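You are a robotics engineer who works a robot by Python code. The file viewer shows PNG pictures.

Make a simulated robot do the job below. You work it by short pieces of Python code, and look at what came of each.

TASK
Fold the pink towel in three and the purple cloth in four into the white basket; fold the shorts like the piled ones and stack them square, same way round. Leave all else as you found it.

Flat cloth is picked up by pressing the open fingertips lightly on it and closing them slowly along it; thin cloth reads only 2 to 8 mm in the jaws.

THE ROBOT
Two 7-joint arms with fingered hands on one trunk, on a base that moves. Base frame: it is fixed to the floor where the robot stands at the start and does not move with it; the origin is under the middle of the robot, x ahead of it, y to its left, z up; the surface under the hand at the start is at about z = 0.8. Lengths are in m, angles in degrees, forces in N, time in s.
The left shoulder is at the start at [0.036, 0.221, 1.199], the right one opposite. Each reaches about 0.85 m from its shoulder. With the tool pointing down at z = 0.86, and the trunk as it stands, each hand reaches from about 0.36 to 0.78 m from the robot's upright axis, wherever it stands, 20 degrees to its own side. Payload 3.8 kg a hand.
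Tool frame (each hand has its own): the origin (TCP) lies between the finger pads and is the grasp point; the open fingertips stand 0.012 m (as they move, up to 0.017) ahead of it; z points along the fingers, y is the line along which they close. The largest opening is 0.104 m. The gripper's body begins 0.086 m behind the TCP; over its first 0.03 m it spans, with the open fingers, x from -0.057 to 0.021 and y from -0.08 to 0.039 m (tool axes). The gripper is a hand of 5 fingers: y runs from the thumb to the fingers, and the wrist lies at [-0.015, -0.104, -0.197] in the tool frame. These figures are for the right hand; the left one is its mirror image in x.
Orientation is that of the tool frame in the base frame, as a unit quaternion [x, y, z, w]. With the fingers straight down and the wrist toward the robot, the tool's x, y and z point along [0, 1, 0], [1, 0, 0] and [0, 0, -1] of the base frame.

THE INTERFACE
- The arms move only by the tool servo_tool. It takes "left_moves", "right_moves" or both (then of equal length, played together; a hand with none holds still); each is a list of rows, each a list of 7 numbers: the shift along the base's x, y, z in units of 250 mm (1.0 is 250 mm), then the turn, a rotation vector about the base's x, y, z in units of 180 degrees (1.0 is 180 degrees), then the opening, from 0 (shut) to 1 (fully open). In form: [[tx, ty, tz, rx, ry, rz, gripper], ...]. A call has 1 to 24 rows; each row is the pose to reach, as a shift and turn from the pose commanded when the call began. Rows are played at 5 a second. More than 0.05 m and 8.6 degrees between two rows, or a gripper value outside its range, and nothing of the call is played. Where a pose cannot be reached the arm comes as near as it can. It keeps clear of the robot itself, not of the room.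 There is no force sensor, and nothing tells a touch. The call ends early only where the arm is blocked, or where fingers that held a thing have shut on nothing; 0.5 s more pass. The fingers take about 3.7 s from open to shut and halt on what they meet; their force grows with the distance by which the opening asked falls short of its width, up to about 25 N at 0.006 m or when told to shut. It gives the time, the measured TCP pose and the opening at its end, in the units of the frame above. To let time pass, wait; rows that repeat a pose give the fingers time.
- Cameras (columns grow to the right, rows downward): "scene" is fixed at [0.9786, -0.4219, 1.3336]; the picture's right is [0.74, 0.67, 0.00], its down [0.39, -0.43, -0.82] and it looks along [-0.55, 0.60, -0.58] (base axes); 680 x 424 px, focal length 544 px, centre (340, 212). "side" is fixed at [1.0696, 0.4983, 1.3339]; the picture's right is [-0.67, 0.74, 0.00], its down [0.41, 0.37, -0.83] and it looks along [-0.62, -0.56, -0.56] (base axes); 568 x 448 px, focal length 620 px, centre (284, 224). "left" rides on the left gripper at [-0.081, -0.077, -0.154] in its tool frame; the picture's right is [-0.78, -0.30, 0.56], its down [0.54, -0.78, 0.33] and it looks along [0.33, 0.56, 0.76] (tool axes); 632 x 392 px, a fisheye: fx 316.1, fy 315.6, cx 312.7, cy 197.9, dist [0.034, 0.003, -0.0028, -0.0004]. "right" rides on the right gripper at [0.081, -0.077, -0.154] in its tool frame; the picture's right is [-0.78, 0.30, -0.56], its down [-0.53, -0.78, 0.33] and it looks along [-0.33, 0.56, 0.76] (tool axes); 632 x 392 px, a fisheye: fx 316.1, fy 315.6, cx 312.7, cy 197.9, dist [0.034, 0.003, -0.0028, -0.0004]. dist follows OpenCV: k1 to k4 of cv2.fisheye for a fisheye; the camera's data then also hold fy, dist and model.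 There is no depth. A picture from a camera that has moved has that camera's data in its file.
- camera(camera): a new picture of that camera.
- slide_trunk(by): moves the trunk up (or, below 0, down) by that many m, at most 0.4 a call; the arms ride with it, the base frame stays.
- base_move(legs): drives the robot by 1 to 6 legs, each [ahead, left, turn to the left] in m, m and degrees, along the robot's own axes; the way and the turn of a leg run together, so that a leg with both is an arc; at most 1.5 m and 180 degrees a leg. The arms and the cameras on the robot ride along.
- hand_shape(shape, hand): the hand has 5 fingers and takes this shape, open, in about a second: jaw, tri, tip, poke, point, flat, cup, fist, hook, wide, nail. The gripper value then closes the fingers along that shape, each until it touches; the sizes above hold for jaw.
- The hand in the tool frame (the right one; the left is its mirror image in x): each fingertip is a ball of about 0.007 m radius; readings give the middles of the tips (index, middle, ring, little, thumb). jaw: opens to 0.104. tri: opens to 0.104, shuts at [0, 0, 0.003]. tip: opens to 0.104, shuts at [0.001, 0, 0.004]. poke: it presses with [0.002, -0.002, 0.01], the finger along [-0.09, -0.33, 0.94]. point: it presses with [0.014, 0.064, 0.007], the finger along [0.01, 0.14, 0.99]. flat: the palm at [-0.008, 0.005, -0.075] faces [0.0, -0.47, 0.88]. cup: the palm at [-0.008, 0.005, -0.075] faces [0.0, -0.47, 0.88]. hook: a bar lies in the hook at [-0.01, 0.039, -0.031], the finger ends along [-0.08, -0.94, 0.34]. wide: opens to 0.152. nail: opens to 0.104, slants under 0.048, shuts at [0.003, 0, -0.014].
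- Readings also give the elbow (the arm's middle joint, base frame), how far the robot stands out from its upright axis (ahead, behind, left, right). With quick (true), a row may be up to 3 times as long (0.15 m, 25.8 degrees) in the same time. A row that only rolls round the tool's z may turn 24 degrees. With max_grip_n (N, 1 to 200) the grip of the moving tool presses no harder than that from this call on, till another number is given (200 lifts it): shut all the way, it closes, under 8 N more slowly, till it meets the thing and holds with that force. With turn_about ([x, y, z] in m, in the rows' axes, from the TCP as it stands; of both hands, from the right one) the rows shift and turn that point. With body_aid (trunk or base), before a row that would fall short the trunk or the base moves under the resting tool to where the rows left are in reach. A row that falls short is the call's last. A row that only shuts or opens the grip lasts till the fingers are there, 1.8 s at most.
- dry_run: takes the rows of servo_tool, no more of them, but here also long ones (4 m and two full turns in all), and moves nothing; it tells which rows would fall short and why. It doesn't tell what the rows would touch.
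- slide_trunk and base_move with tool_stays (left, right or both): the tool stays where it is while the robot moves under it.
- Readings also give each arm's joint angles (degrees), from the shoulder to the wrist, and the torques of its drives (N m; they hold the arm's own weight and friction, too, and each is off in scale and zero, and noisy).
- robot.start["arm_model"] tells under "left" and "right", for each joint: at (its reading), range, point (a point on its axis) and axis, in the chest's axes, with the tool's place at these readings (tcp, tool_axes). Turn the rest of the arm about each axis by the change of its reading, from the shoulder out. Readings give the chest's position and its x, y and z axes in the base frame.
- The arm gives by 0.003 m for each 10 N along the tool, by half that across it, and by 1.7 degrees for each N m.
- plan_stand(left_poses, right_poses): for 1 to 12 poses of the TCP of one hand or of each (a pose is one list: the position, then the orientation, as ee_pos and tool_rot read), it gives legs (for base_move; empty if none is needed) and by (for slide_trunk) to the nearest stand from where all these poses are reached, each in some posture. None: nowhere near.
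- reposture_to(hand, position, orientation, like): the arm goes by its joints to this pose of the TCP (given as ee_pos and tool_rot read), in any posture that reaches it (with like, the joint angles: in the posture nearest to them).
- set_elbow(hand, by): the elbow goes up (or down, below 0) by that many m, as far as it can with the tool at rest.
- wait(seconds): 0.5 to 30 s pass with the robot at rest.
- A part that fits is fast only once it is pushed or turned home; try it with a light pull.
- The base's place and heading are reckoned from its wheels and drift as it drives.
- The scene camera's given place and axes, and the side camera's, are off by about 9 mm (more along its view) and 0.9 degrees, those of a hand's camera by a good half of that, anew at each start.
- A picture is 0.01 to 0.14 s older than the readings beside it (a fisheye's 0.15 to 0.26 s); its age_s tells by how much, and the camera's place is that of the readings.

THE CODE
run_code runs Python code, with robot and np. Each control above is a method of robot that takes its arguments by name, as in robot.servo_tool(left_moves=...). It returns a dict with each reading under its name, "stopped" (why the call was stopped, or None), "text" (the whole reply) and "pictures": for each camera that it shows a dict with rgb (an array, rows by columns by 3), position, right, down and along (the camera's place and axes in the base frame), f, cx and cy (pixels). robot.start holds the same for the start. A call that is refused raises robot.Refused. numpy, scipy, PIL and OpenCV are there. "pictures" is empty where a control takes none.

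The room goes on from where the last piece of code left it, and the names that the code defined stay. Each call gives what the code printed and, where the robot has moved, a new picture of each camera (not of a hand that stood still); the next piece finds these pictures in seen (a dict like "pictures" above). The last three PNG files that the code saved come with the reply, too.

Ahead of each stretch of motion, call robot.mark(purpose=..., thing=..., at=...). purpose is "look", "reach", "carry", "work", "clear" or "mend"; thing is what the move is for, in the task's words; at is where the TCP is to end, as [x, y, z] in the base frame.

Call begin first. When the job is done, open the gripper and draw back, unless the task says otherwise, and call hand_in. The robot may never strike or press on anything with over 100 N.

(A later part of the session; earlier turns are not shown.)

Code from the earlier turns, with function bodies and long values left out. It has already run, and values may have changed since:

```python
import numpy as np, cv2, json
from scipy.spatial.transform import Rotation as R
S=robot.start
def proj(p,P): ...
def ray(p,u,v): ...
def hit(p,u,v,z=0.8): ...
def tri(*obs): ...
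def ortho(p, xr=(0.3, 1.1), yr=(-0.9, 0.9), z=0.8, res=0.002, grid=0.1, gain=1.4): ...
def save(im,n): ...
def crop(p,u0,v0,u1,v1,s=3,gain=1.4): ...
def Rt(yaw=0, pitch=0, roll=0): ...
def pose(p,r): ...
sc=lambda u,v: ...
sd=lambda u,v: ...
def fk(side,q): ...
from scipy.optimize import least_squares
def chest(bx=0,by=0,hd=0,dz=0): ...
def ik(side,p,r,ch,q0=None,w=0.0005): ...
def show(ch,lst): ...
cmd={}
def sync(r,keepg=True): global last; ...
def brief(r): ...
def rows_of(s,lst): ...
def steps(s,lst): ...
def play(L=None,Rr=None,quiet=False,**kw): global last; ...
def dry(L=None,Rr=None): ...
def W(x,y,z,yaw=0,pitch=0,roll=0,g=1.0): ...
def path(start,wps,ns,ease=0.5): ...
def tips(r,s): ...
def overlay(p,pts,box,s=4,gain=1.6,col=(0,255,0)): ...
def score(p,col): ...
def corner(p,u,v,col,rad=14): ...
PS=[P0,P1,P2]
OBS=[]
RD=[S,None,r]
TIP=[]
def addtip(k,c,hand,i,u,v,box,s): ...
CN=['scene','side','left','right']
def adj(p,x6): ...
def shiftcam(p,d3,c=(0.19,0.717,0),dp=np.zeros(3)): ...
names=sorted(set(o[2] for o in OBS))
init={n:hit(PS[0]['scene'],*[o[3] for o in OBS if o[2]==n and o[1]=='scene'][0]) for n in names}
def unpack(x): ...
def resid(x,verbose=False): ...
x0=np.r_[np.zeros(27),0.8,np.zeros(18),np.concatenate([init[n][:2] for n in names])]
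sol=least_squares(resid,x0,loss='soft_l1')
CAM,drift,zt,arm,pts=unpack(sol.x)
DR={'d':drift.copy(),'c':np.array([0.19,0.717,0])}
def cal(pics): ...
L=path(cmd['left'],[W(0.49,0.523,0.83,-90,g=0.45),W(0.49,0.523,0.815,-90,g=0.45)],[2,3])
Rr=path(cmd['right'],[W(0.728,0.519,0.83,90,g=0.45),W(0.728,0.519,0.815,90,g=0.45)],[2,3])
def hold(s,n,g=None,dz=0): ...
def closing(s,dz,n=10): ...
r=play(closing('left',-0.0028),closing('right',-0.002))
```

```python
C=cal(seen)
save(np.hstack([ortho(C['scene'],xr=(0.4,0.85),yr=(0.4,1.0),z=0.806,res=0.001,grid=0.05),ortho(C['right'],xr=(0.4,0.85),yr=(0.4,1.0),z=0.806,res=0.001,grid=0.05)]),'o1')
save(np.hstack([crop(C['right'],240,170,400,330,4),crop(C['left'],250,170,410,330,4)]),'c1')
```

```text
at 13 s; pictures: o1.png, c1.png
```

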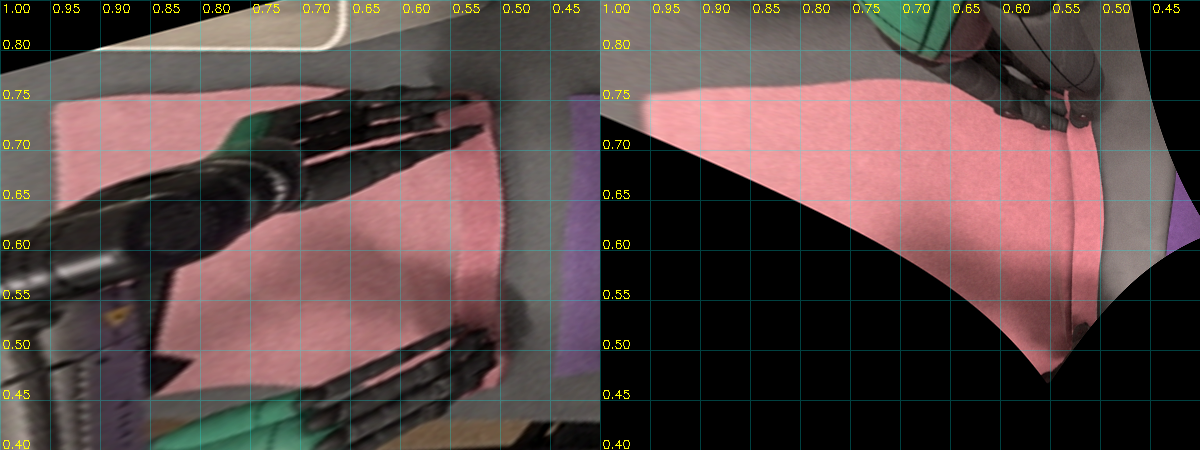

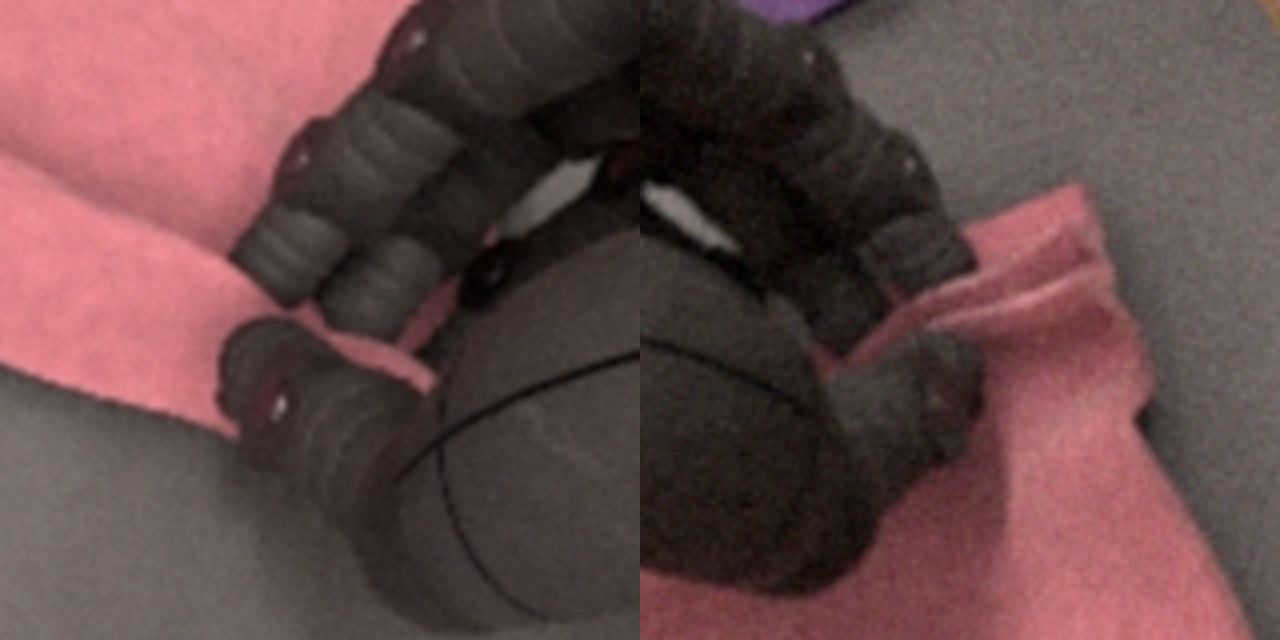

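```python
def Rx(a): return R.from_euler('x',a,degrees=True)
def arc(s,end,h,n,rot,mid=None):
    p0,r0,g=cmd[s]; end=np.array(end,float); out=[]
    for i in range(1,n+1):
        u=i/n; u=0.6*u+0.4*(1-np.cos(np.pi*u))/2
        a=np.pi*u; w=0.45*u+0.55*(1-np.cos(a))/2
        p=p0+(end-p0)*w+[0,0,h*np.sin(a)]
        out.append((p,R.from_rotvec(rot.as_rotvec()*u)*r0,g))
    return out
L=arc('left',[0.489,0.706,0.842],0.068,14,Rx(-30)); Rr=arc('right',[0.729,0.706,0.842],0.068,14,Rx(-30))
print(np.array([l[0] for l in Rr]).round(3)); print(Rr[-1][1].apply([0,0,1]))
d=dry(L,Rr)
if 'every row' in d['text']:
    robot.mark(purpose='work',thing='pink towel',at=[0.729,0.706,0.842]); r=play(L,Rr)
```

```text
[[0.728 0.524 0.824]
 [0.728 0.531 0.837]
 [0.728 0.541 0.851]
 [0.728 0.554 0.866]
 [0.728 0.571 0.879]
 [0.728 0.591 0.89 ]
 [0.728 0.612 0.896]
 [0.729 0.634 0.896]
 [0.729 0.654 0.892]
 [0.729 0.671 0.884]
 [0.729 0.684 0.874]
 [0.729 0.694 0.862]
 [0.729 0.701 0.851]
 [0.729 0.706 0.842]]
[ 0.    -0.5   -0.866]
every row is in reach
left fingertips at the last pose, as now bent (base frame): [[0.483, 0.694, 0.846], [0.5, 0.695, 0.845], [0.516, 0.699, 0.845], [0.532, 0.704, 0.857], [0.489, 0.711, 0.839]]
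right fingertips at the last pose, as now bent (base frame): [[0.724, 0.716, 0.834], [0.74, 0.717, 0.833], [0.756, 0.715, 0.838], [0.772, 0.723, 0.847], [0.727, 0.704, 0.844]]
t 16.1 stopped None base [0.19, 0.7169, -0.9] chest [0.1847, 0.7193, 1.2028]
  left [0.4892, 0.7077, 0.8417] err mm [ 0.2  1.7 -0.3] rot err 0.3 w 0.0072 q [4.9, 40.1, -33.3, 119.2, 89.1, -51.7, -65.2] tq [5.46, 2.62, 2.95, 7.03, 0.91, 0.03, 0.19]
  right [0.7282, 0.7075, 0.842] err mm [-0.8  1.5  0. ] rot err 0.3 w 0.003 q [72.4, 3.5, -73.6, 52.4, 68.1, -82.4, -45.1] tq [18.65, -1.01, 6.65, 2.42, -0.28, 0.69, 0.08]
at 16 s; pictures: scene, right, left, side
```

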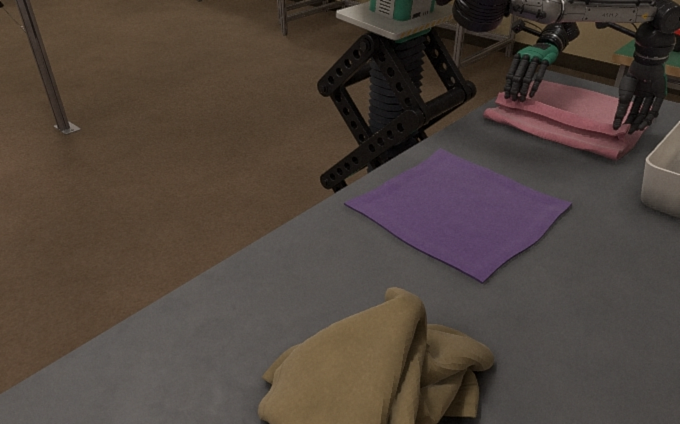

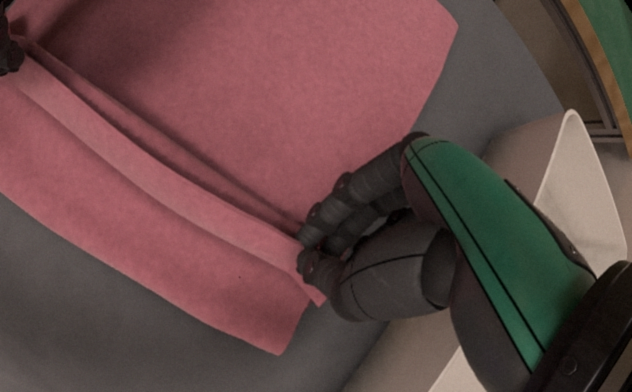

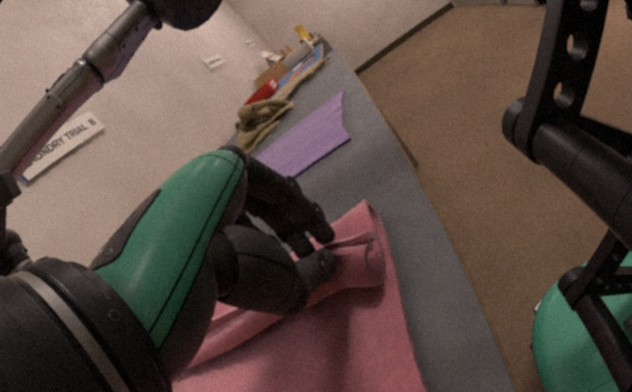

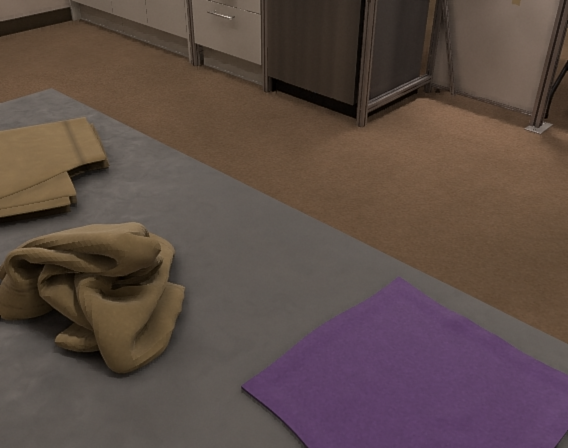

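```python
C=cal(seen)
save(np.hstack([ortho(C['scene'],xr=(0.4,0.85),yr=(0.5,1.0),z=0.81,res=0.001,grid=0.05),ortho(C['right'],xr=(0.4,0.85),yr=(0.5,1.0),z=0.81,res=0.001,grid=0.05)]),'o1')
save(np.hstack([crop(C['right'],220,190,380,370,4),crop(C['left'],260,160,420,340,4)]),'c1')
save(crop(C['scene'],470,50,680,170,5),'c2')
```

```text
at 16 s; pictures: o1.png, c1.png, c2.png
```

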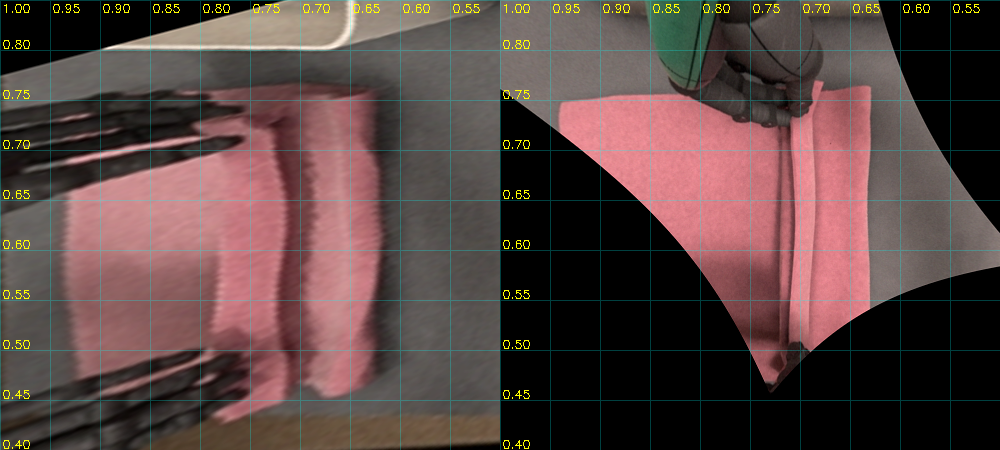

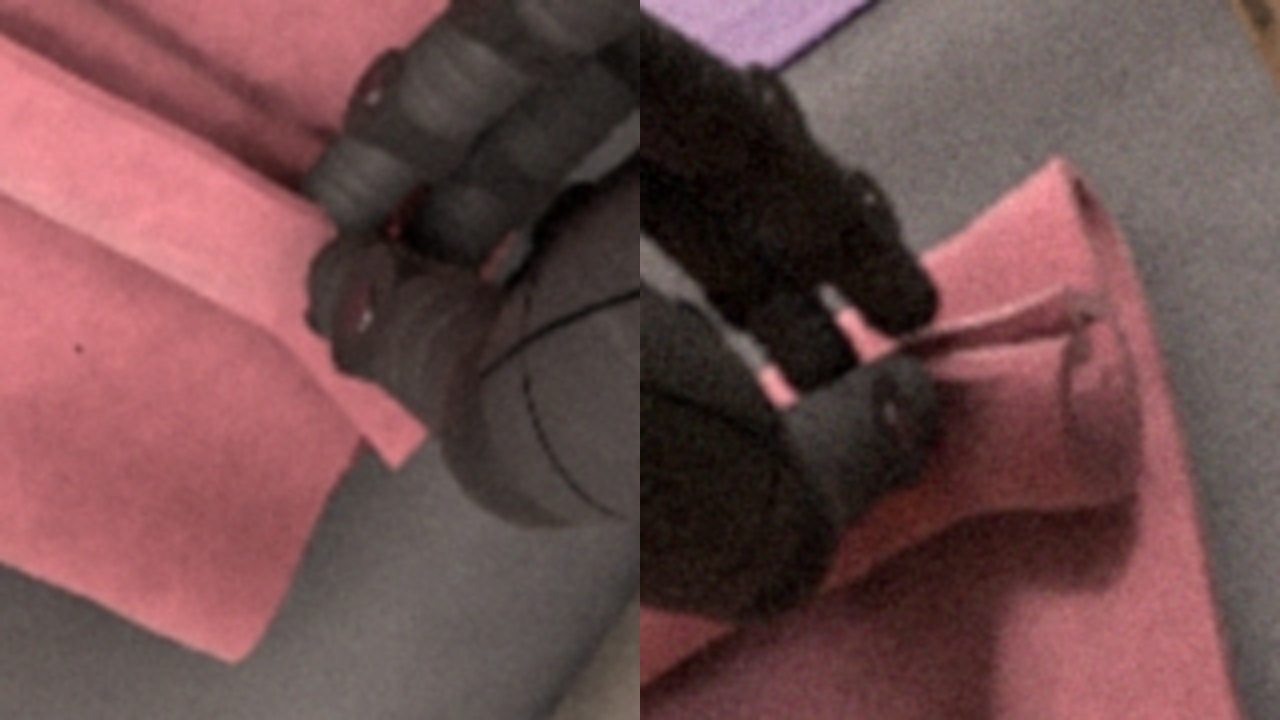

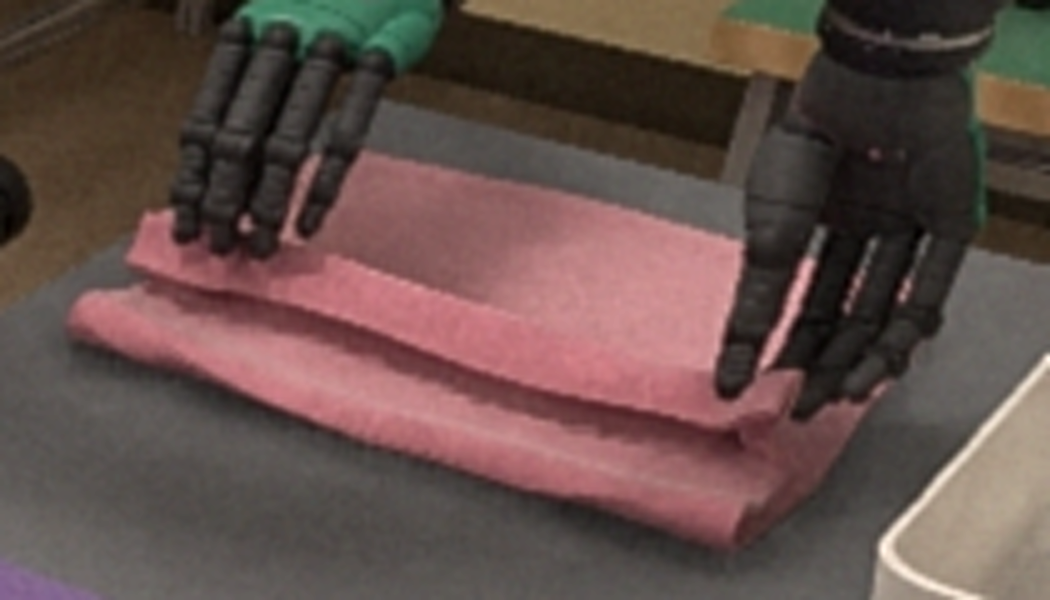

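```python
def via(s,pts,ns,rots=None,gs=None):
    p0,r0,g0=cmd[s]
    w=[(np.array([p0[i] if p[i] is None else p[i] for i in range(3)],float),r0 if rots is None else rots[k],g0 if gs is None else gs[k]) for k,p in enumerate(pts)]
    return path(cmd[s],w,ns)
pts=[(None,0.665,0.885),(None,0.612,0.912),(None,0.655,0.879),(None,0.695,0.842)]; ns=[3,3,3,3]
L=via('left',pts,ns); Rr=via('right',pts,ns)
d=dry(L,Rr)
if 'every row' in d['text']:
    robot.mark(purpose='work',thing='pink towel',at=[0.729,0.695,0.842]); r=play(L,Rr)
    C=cal({c:robot.camera(camera=c)['pictures'][c] for c in ('scene','right','left')})
    save(np.hstack([ortho(C['scene'],xr=(0.4,0.85),yr=(0.5,1.0),z=0.806,res=0.001,grid=0.05),ortho(C['right'],xr=(0.4,0.85),yr=(0.5,1.0),z=0.806,res=0.001,grid=0.05)]),'o1')
```

```text
every row is in reach
left fingertips at the last pose, as now bent (base frame): [[0.483, 0.681, 0.845], [0.5, 0.684, 0.844], [0.517, 0.689, 0.845], [0.532, 0.695, 0.856], [0.488, 0.699, 0.84]]
right fingertips at the last pose, as now bent (base frame): [[0.724, 0.704, 0.832], [0.74, 0.703, 0.835], [0.756, 0.701, 0.84], [0.771, 0.708, 0.849], [0.729, 0.694, 0.842]]
t 18.9 stopped None base [0.19, 0.7169, -0.9] chest [0.1848, 0.7195, 1.202]
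  left [0.4893, 0.6968, 0.8423] err mm [0.3 1.8 0.3] rot err 0.2 w 0.0072 q [6.3, 38.7, -35.0, 118.8, 87.7, -51.5, -63.8] tq [5.52, 1.85, 2.84, 6.67, 1.01, -0.11, 0.13]
  right [0.7289, 0.6965, 0.842] err mm [-0.1  1.5  0. ] rot err 0.2 w 0.003 q [72.1, 5.4, -73.2, 54.3, 68.1, -82.8, -45.3] tq [19.18, -0.59, 7.0, 2.27, -0.41, 0.73, -0.02]
at 19 s; pictures: scene, right, left, side, o1.png
```

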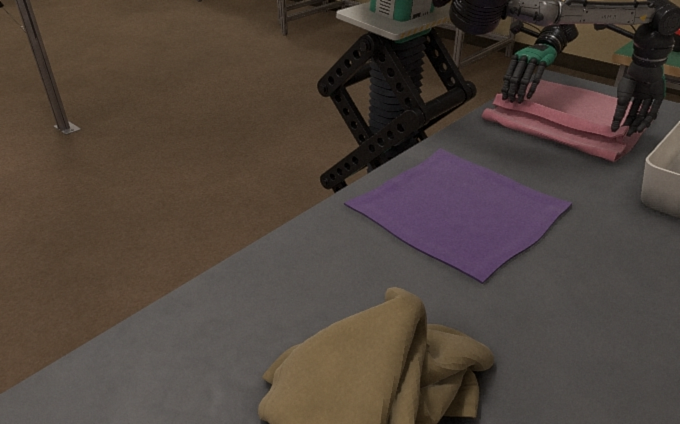

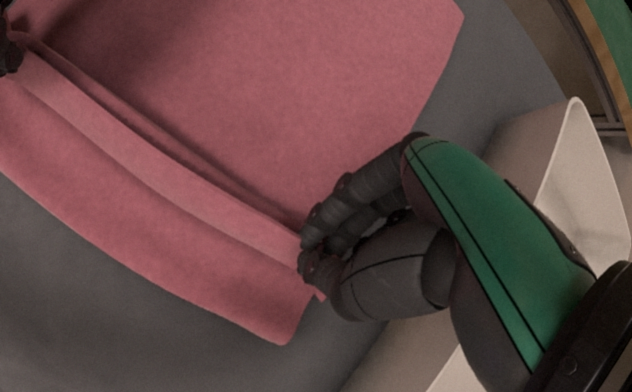

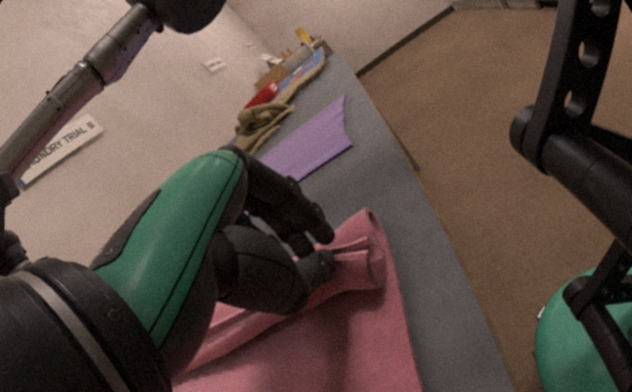

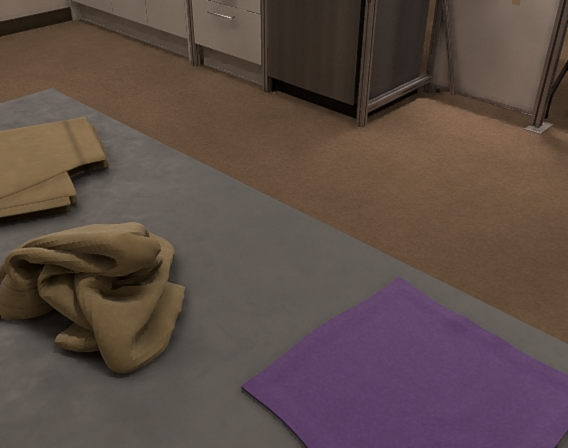

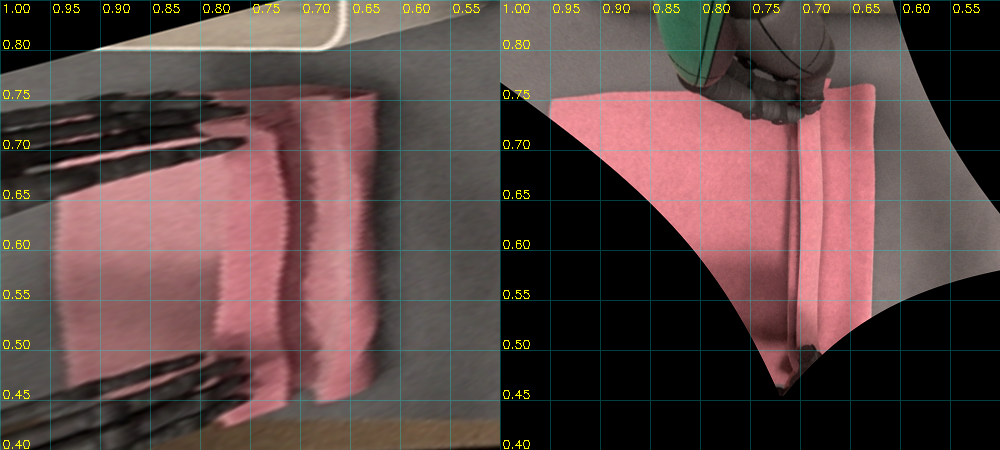

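```python
pts=[(None,0.722,0.84),(None,0.728,0.84),(None,0.745,0.842),(None,0.80,0.85)]; ns=[2,3,3,4]; gs=[0,0.25,0.42,0.45]
L=via('left',pts,ns,gs=gs); Rr=via('right',pts,ns,gs=gs)
robot.mark(purpose='clear',thing='pink towel',at=[0.729,0.80,0.85]); r=play(L,Rr)
def look(cams=('scene','side','left','right')):
    return cal({c:robot.camera(camera=c)['pictures'][c] for c in cams})
C=look()
save(np.hstack([ortho(C[c],xr=(0.4,0.85),yr=(0.55,1.0),z=0.808,res=0.001,grid=0.05) for c in ('scene','right','left')]),'o1')
```

```text
t 21.8 stopped None base [0.1899, 0.717, -0.9] chest [0.1844, 0.7194, 1.2023]
  left [0.4892, 0.8014, 0.8499] err mm [ 0.2  1.4 -0.1] rot err 0.2 w 0.0464 q [-5.3, 51.5, -18.3, 119.9, 106.8, -56.6, -77.8] tq [4.66, 6.11, 4.71, 5.23, 0.94, 0.11, -0.02]
  right [0.728, 0.8015, 0.8502] err mm [-1.   1.5  0.2] rot err 0.1 w 0.046 q [79.8, -23.6, -79.5, 14.6, 76.2, -76.5, -53.7] tq [17.9, -2.85, 2.94, 1.23, 0.19, 0.38, 0.09]
at 22 s; pictures: scene, right, left, side, o1.png
```

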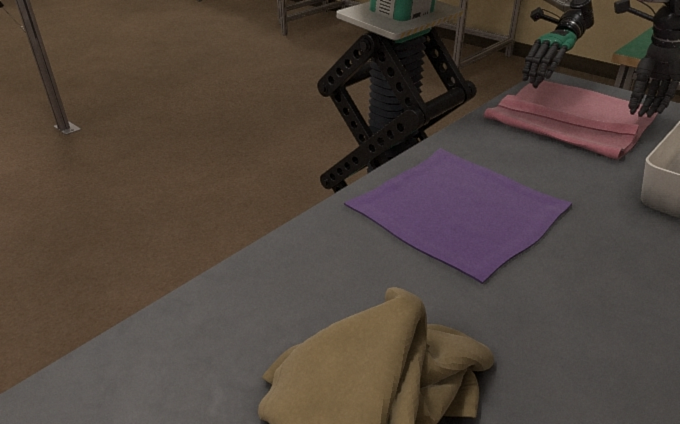

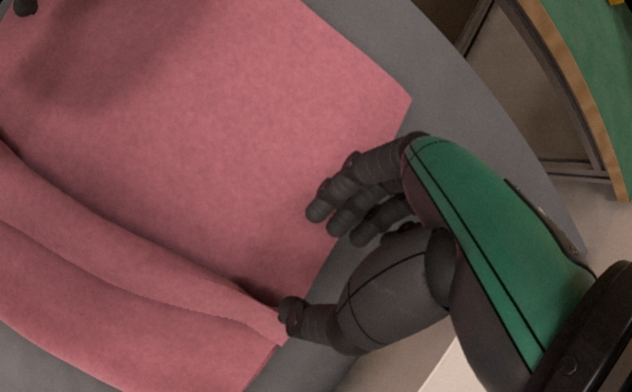

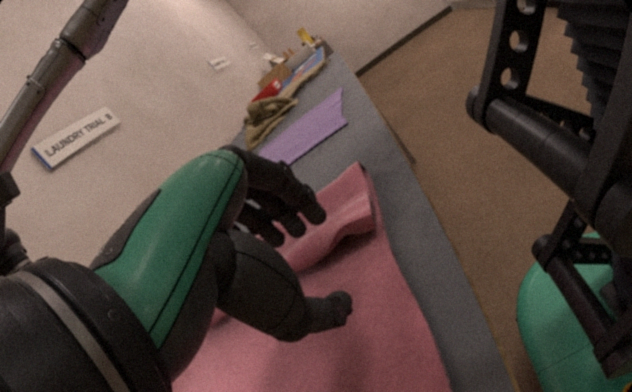

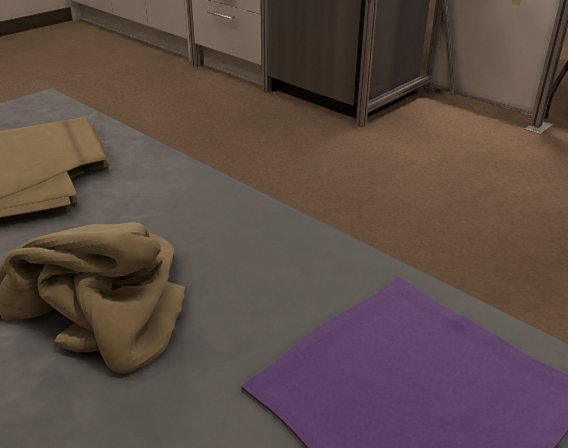

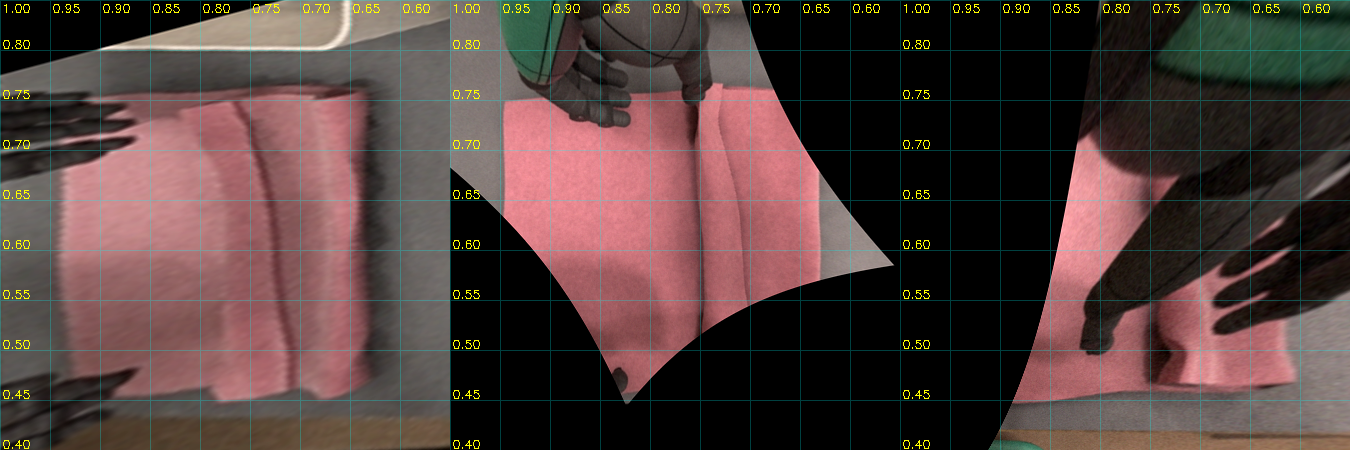

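```python
save(crop(C['left'],260,140,420,290,6,1.8),'c1')
save(crop(C['scene'],470,60,680,170,5),'c2')
print(r['left_fingertips'],r['right_fingertips'])
```

```text
[[-0.006, 0.0295, 0.0045], [0.0115, 0.0296, 0.0044], [0.0277, 0.0305, -0.0004], [0.0421, 0.033, -0.0119], [-0.0001, -0.0314, 0.0022]] [[0.0059, 0.0305, 0.0044], [-0.0114, 0.0296, 0.0033], [-0.0279, 0.0306, -0.0004], [-0.0436, 0.0321, -0.0126], [0.0004, -0.031, 0.0028]]
at 22 s; pictures: c1.png, c2.png
```

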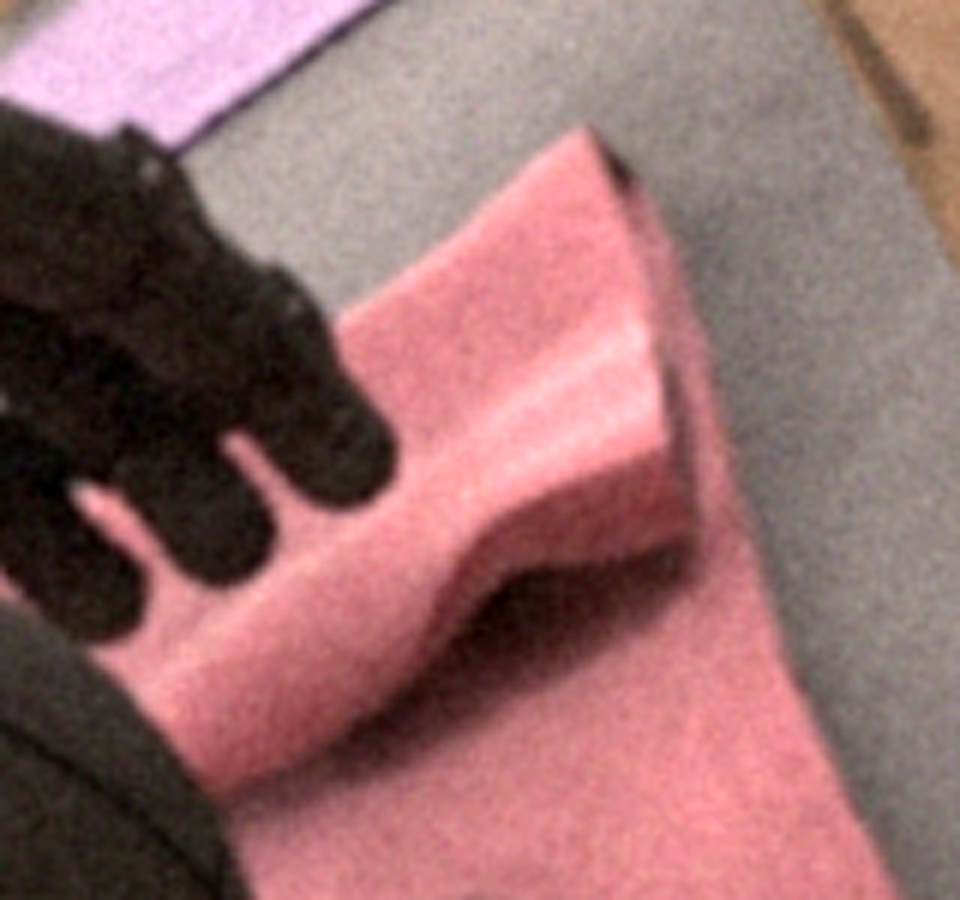

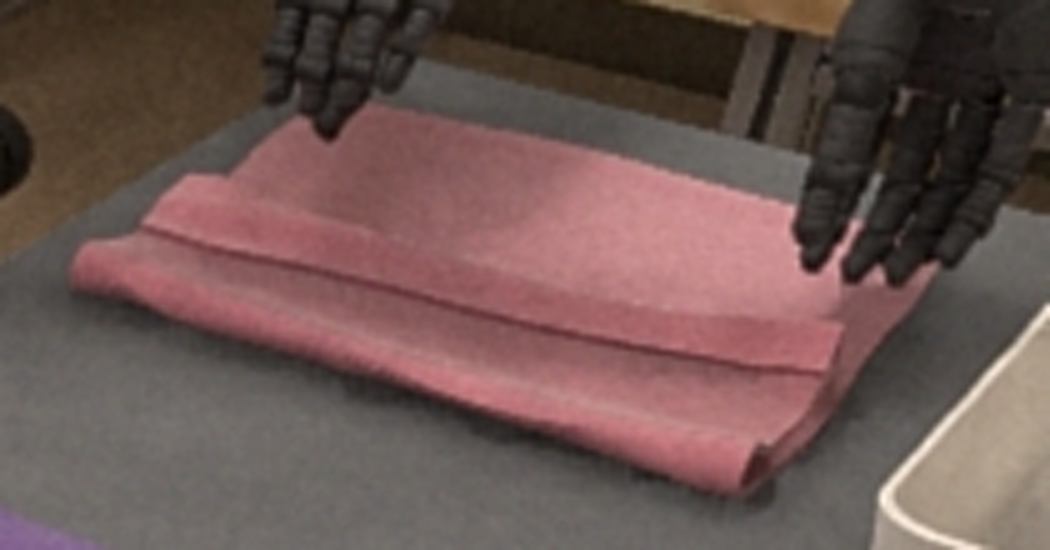

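```python
def sweep_pts(x): return [(x,0.73,0.872),(x,0.665,0.86),(x,0.657,0.842),(x,0.70,0.8415),(x,0.79,0.8415)]
ns=[3,2,2,2,4]
L=via('left',sweep_pts(0.512),ns); Rr=via('right',sweep_pts(0.698),ns)
d=dry(L,Rr)
if 'every row' in d['text']:
    robot.mark(purpose='work',thing='pink towel',at=[0.698,0.79,0.8415]); r=play(L,Rr)
    C=look()
    save(np.hstack([ortho(C[c],xr=(0.4,0.85),yr=(0.55,1.0),z=0.808,res=0.001,grid=0.05) for c in ('scene','right','left')]),'o1')
    save(crop(C['scene'],470,60,680,170,5),'c2')
```

```text
every row is in reach
left fingertips at the last pose, as now bent (base frame): [[0.506, 0.763, 0.853], [0.523, 0.763, 0.853], [0.54, 0.765, 0.856], [0.554, 0.768, 0.868], [0.512, 0.816, 0.823]]
right fingertips at the last pose, as now bent (base frame): [[0.692, 0.815, 0.823], [0.709, 0.815, 0.823], [0.726, 0.818, 0.826], [0.741, 0.825, 0.836], [0.698, 0.763, 0.855]]
t 25.1 stopped None base [0.19, 0.717, -0.9] chest [0.1846, 0.7192, 1.2024]
  left [0.5122, 0.7911, 0.8414] err mm [ 0.2  1.1 -0.1] rot err 0.2 w 0.0467 q [1.3, 48.2, -22.9, 114.9, 105.3, -57.8, -77.2] tq [6.53, 4.41, 4.26, 5.44, 0.8, 0.17, 0.05]
  right [0.6977, 0.7912, 0.8412] err mm [-0.3  1.2 -0.3] rot err 0.0 w 0.0467 q [77.3, -7.2, -85.1, 46.4, 76.6, -77.4, -37.8] tq [16.83, -1.72, 6.5, 1.4, 0.11, 0.37, 0.14]
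at 25 s; pictures: scene, right, left, side, o1.png, c2.png
```

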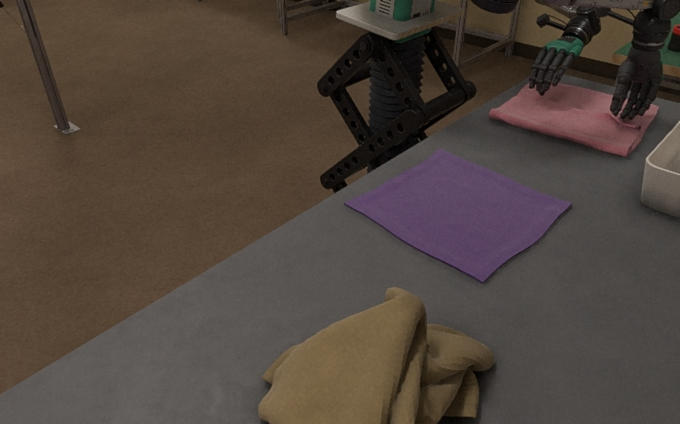

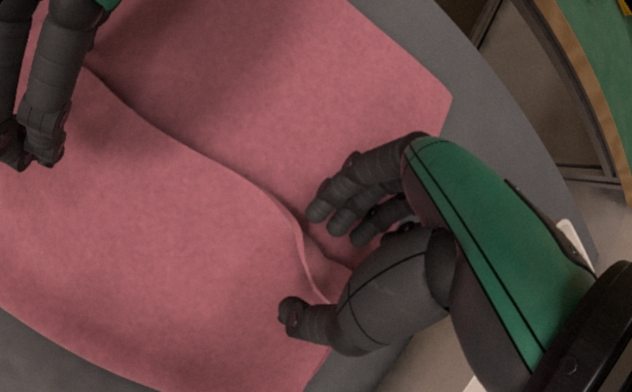

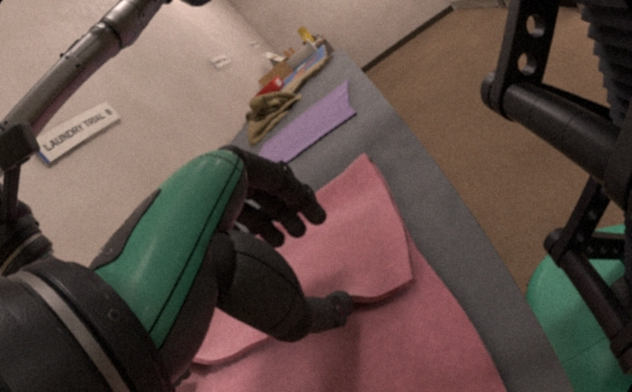

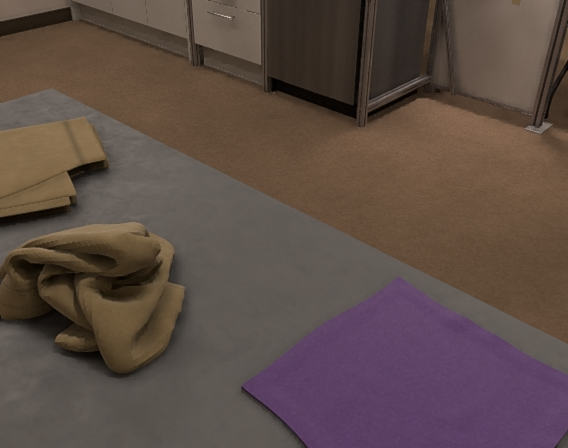

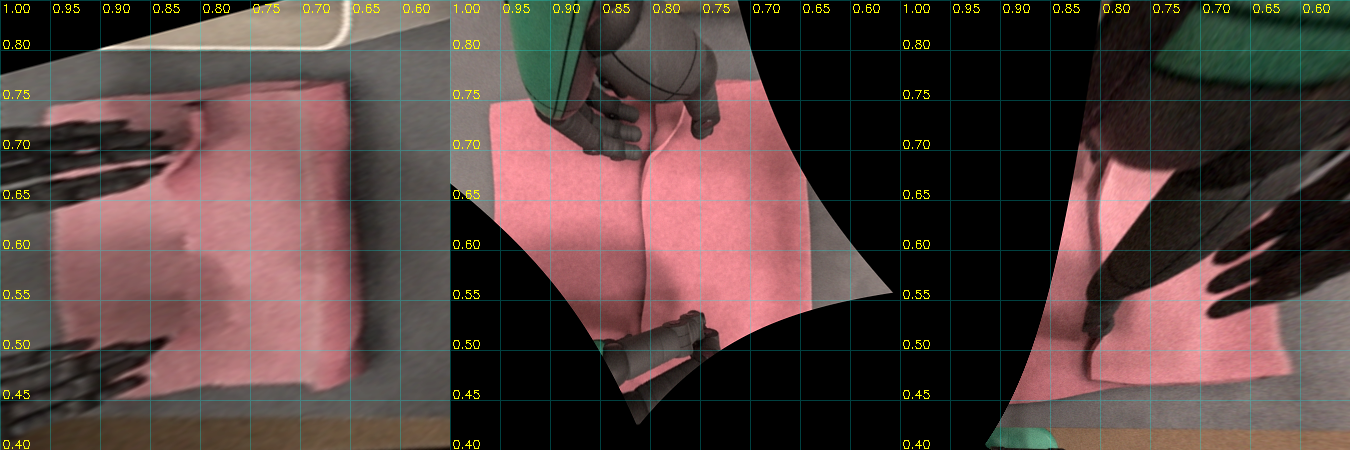

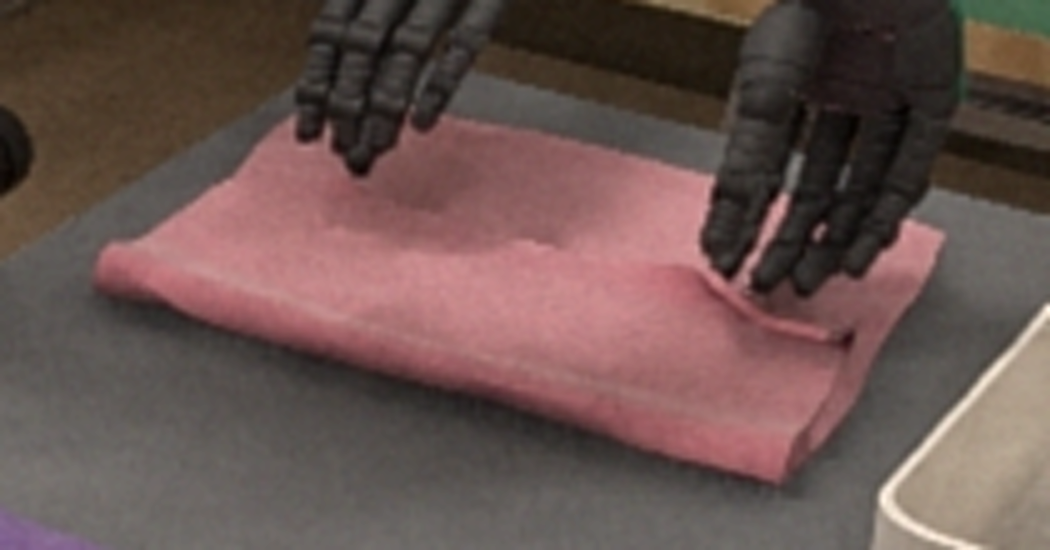

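```python
C=look()
save(crop(C['right'],220,150,420,392,4,1.5),'c1')
save(crop(C['scene'],580,90,680,160,10),'c2')
print(tri((C['right'],331,304),(C['scene'],640,127)))
```

```text
(array([0.7477, 0.7704, 0.8199]), array([0.0081, 0.0081]))
at 25 s; pictures: c1.png, c2.png
```

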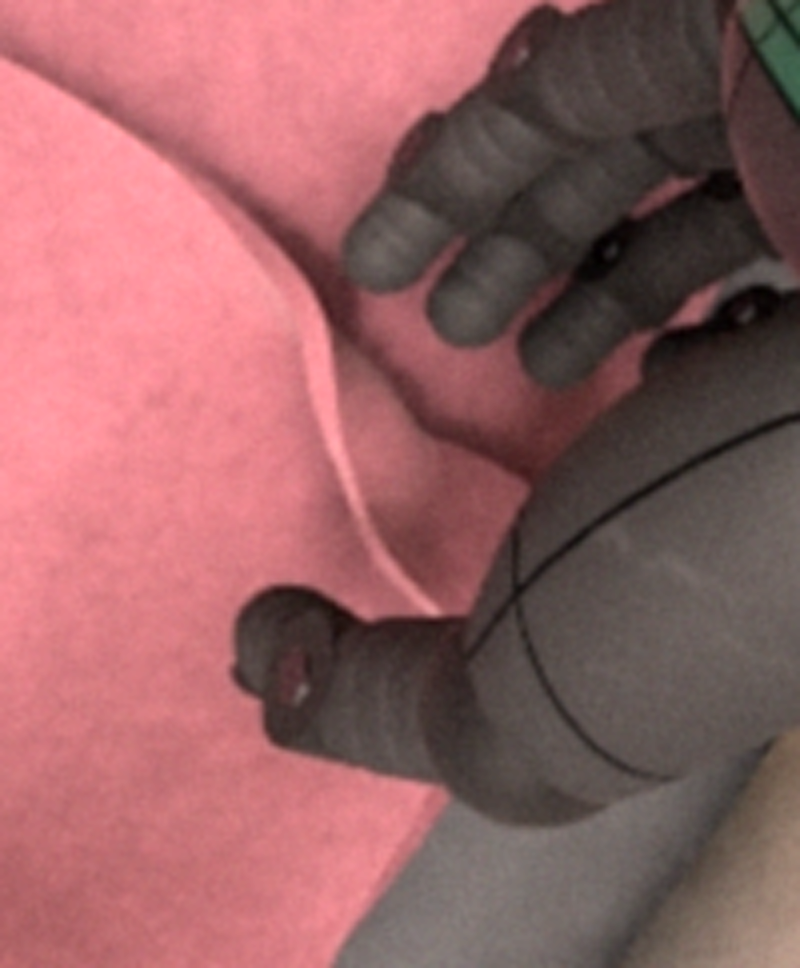

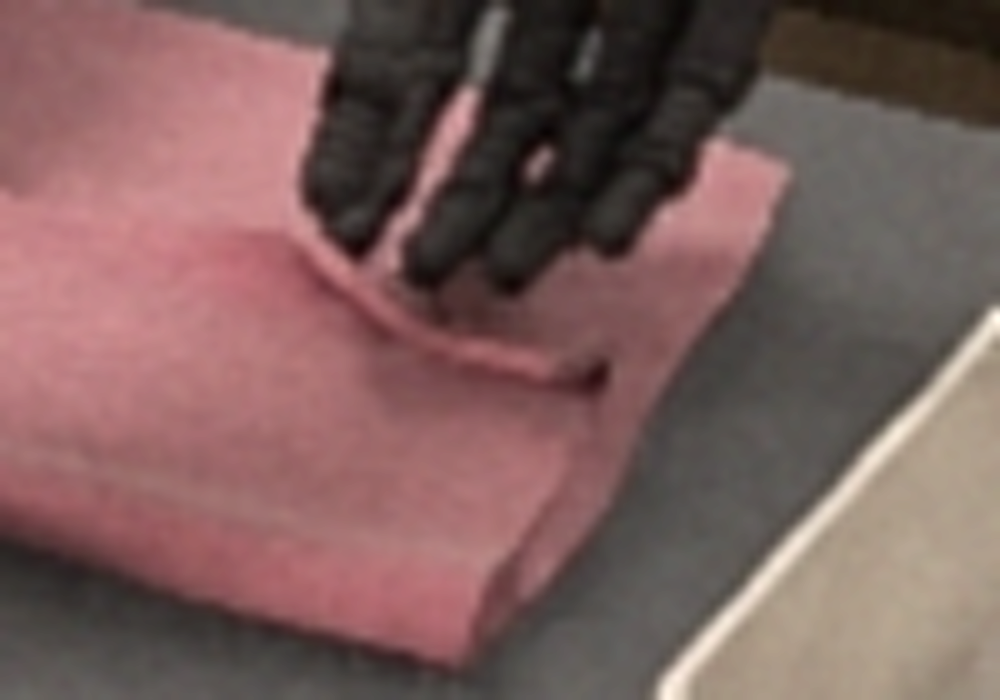

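```python
Rr=via('right',[(0.722,0.745,0.864),(0.728,0.722,0.846),(0.728,0.745,0.8395),(0.728,0.793,0.838)],[2,2,2,3])
L=path(cmd['left'],[W(0.53,0.87,0.875,-90,15,g=0.4),W(0.60,0.99,0.89,-90,0,g=0.3)],[4,5])
d=dry(L,Rr)
if 'every row' in d['text']:
    robot.mark(purpose='work',thing='pink towel',at=[0.728,0.793,0.838]); r=play(L,Rr)
    C=look()
    save(np.hstack([ortho(C[c],xr=(0.4,0.85),yr=(0.55,1.0),z=0.808,res=0.001,grid=0.05) for c in ('scene','right','left')]),'o1')
    save(crop(C['scene'],470,60,680,170,5),'c2')
```

```text
every row is in reach
left fingertips at the last pose, as now bent (base frame): [[0.594, 0.961, 0.886], [0.611, 0.961, 0.886], [0.628, 0.961, 0.89], [0.642, 0.958, 0.902], [0.6, 1.022, 0.887]]
right fingertips at the last pose, as now bent (base frame): [[0.722, 0.818, 0.82], [0.739, 0.818, 0.82], [0.756, 0.821, 0.823], [0.771, 0.828, 0.833], [0.728, 0.766, 0.851]]
t 27.5 stopped None base [0.19, 0.717, -0.9] chest [0.1843, 0.7197, 1.2029]
  left [0.5998, 0.9918, 0.8898] err mm [-0.2  1.8 -0.2] rot err 0.6 w 0.0304 q [21.7, 63.1, -19.6, 103.2, 99.5, -80.9, -69.4] tq [8.38, 9.22, 6.79, 3.47, 0.64, 0.35, 0.04]
  right [0.728, 0.7945, 0.8377] err mm [ 0.   1.5 -0.3] rot err 0.2 w 0.0467 q [78.7, -21.0, -82.8, 18.0, 78.5, -75.4, -52.7] tq [17.8, -2.19, 3.2, 1.43, 0.08, 0.43, 0.16]
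at 28 s; pictures: scene, right, left, side, o1.png, c2.png
```

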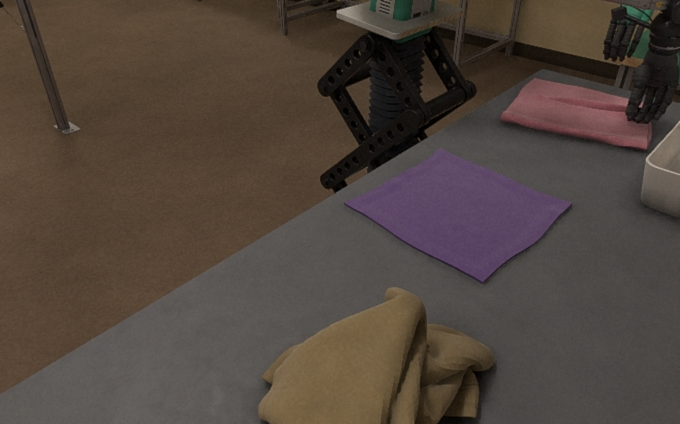

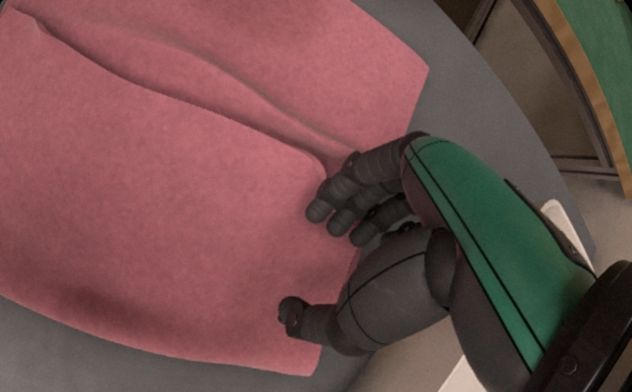

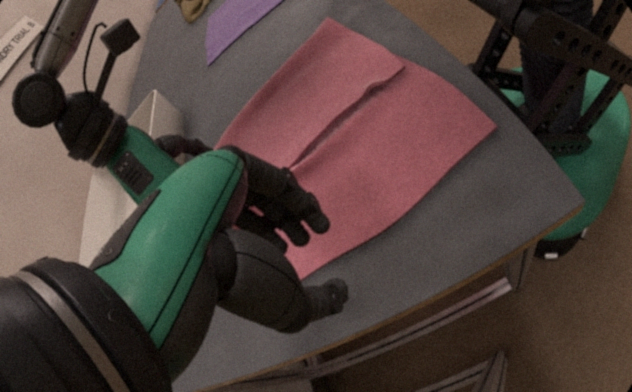

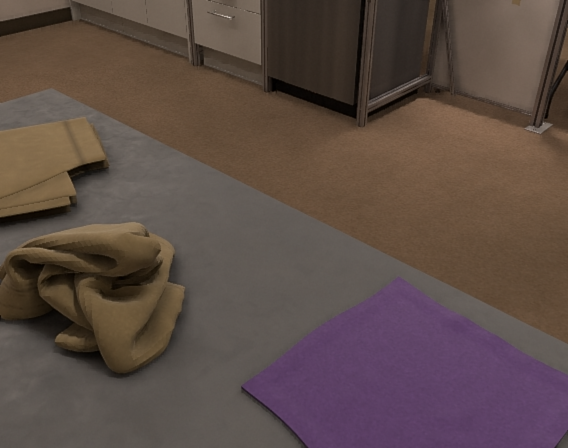

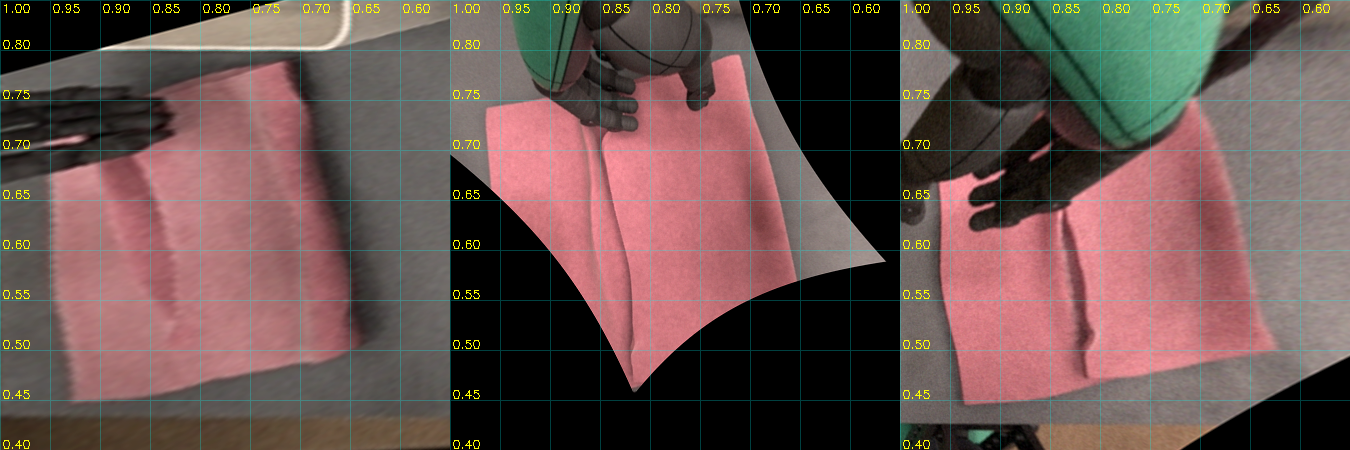

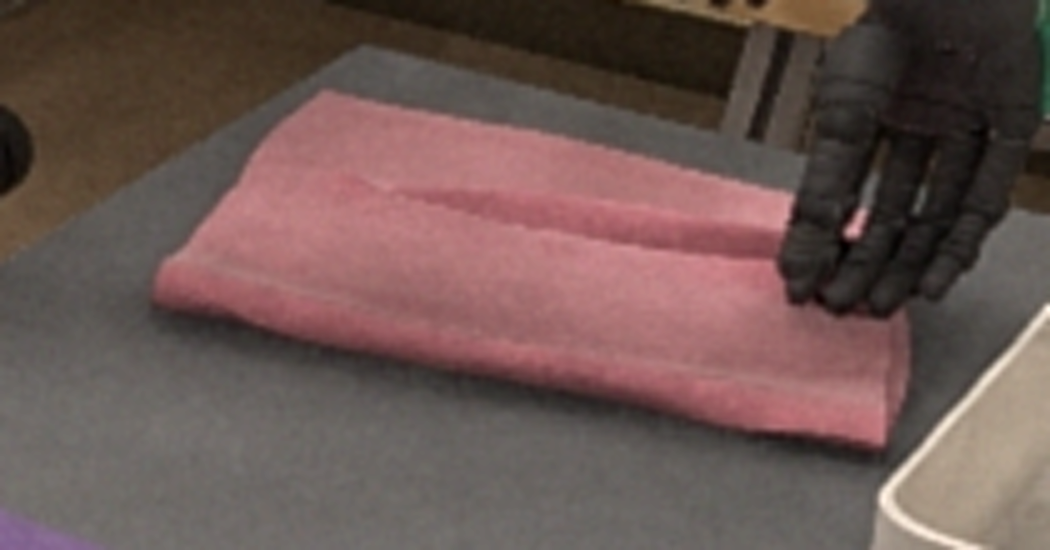

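```python
Rr=via('right',[(0.727,0.742,0.8375),(0.72,0.738,0.865)],[5,2])
robot.mark(purpose='mend',thing='pink towel',at=[0.72,0.738,0.865]); r=play(None,Rr)
C=look()
save(np.hstack([ortho(C[c],xr=(0.4,0.85),yr=(0.55,1.0),z=0.808,res=0.001,grid=0.05) for c in ('scene','right','left')]),'o1')
save(crop(C['scene'],470,60,680,170,5),'c2')
```

```text
t 29.5 stopped None base [0.19, 0.7169, -0.9] chest [0.1848, 0.7194, 1.2017]
  left [0.6, 0.9911, 0.8898] err mm [ 0.   1.1 -0.2] rot err 0.3 w 0.0304 q [21.8, 63.2, -19.5, 103.4, 99.5, -80.9, -69.2] tq [8.85, 8.8, 6.67, 3.38, 0.72, 0.25, -0.01]
  right [0.7198, 0.739, 0.8651] err mm [-0.2  1.   0.1] rot err 0.1 w 0.0467 q [80.1, 1.4, -84.5, 52.9, 79.4, -79.4, -40.2] tq [17.92, -1.55, 7.16, 1.21, 0.26, 0.38, 0.08]
at 30 s; pictures: scene, right, side, o1.png, c2.png
```

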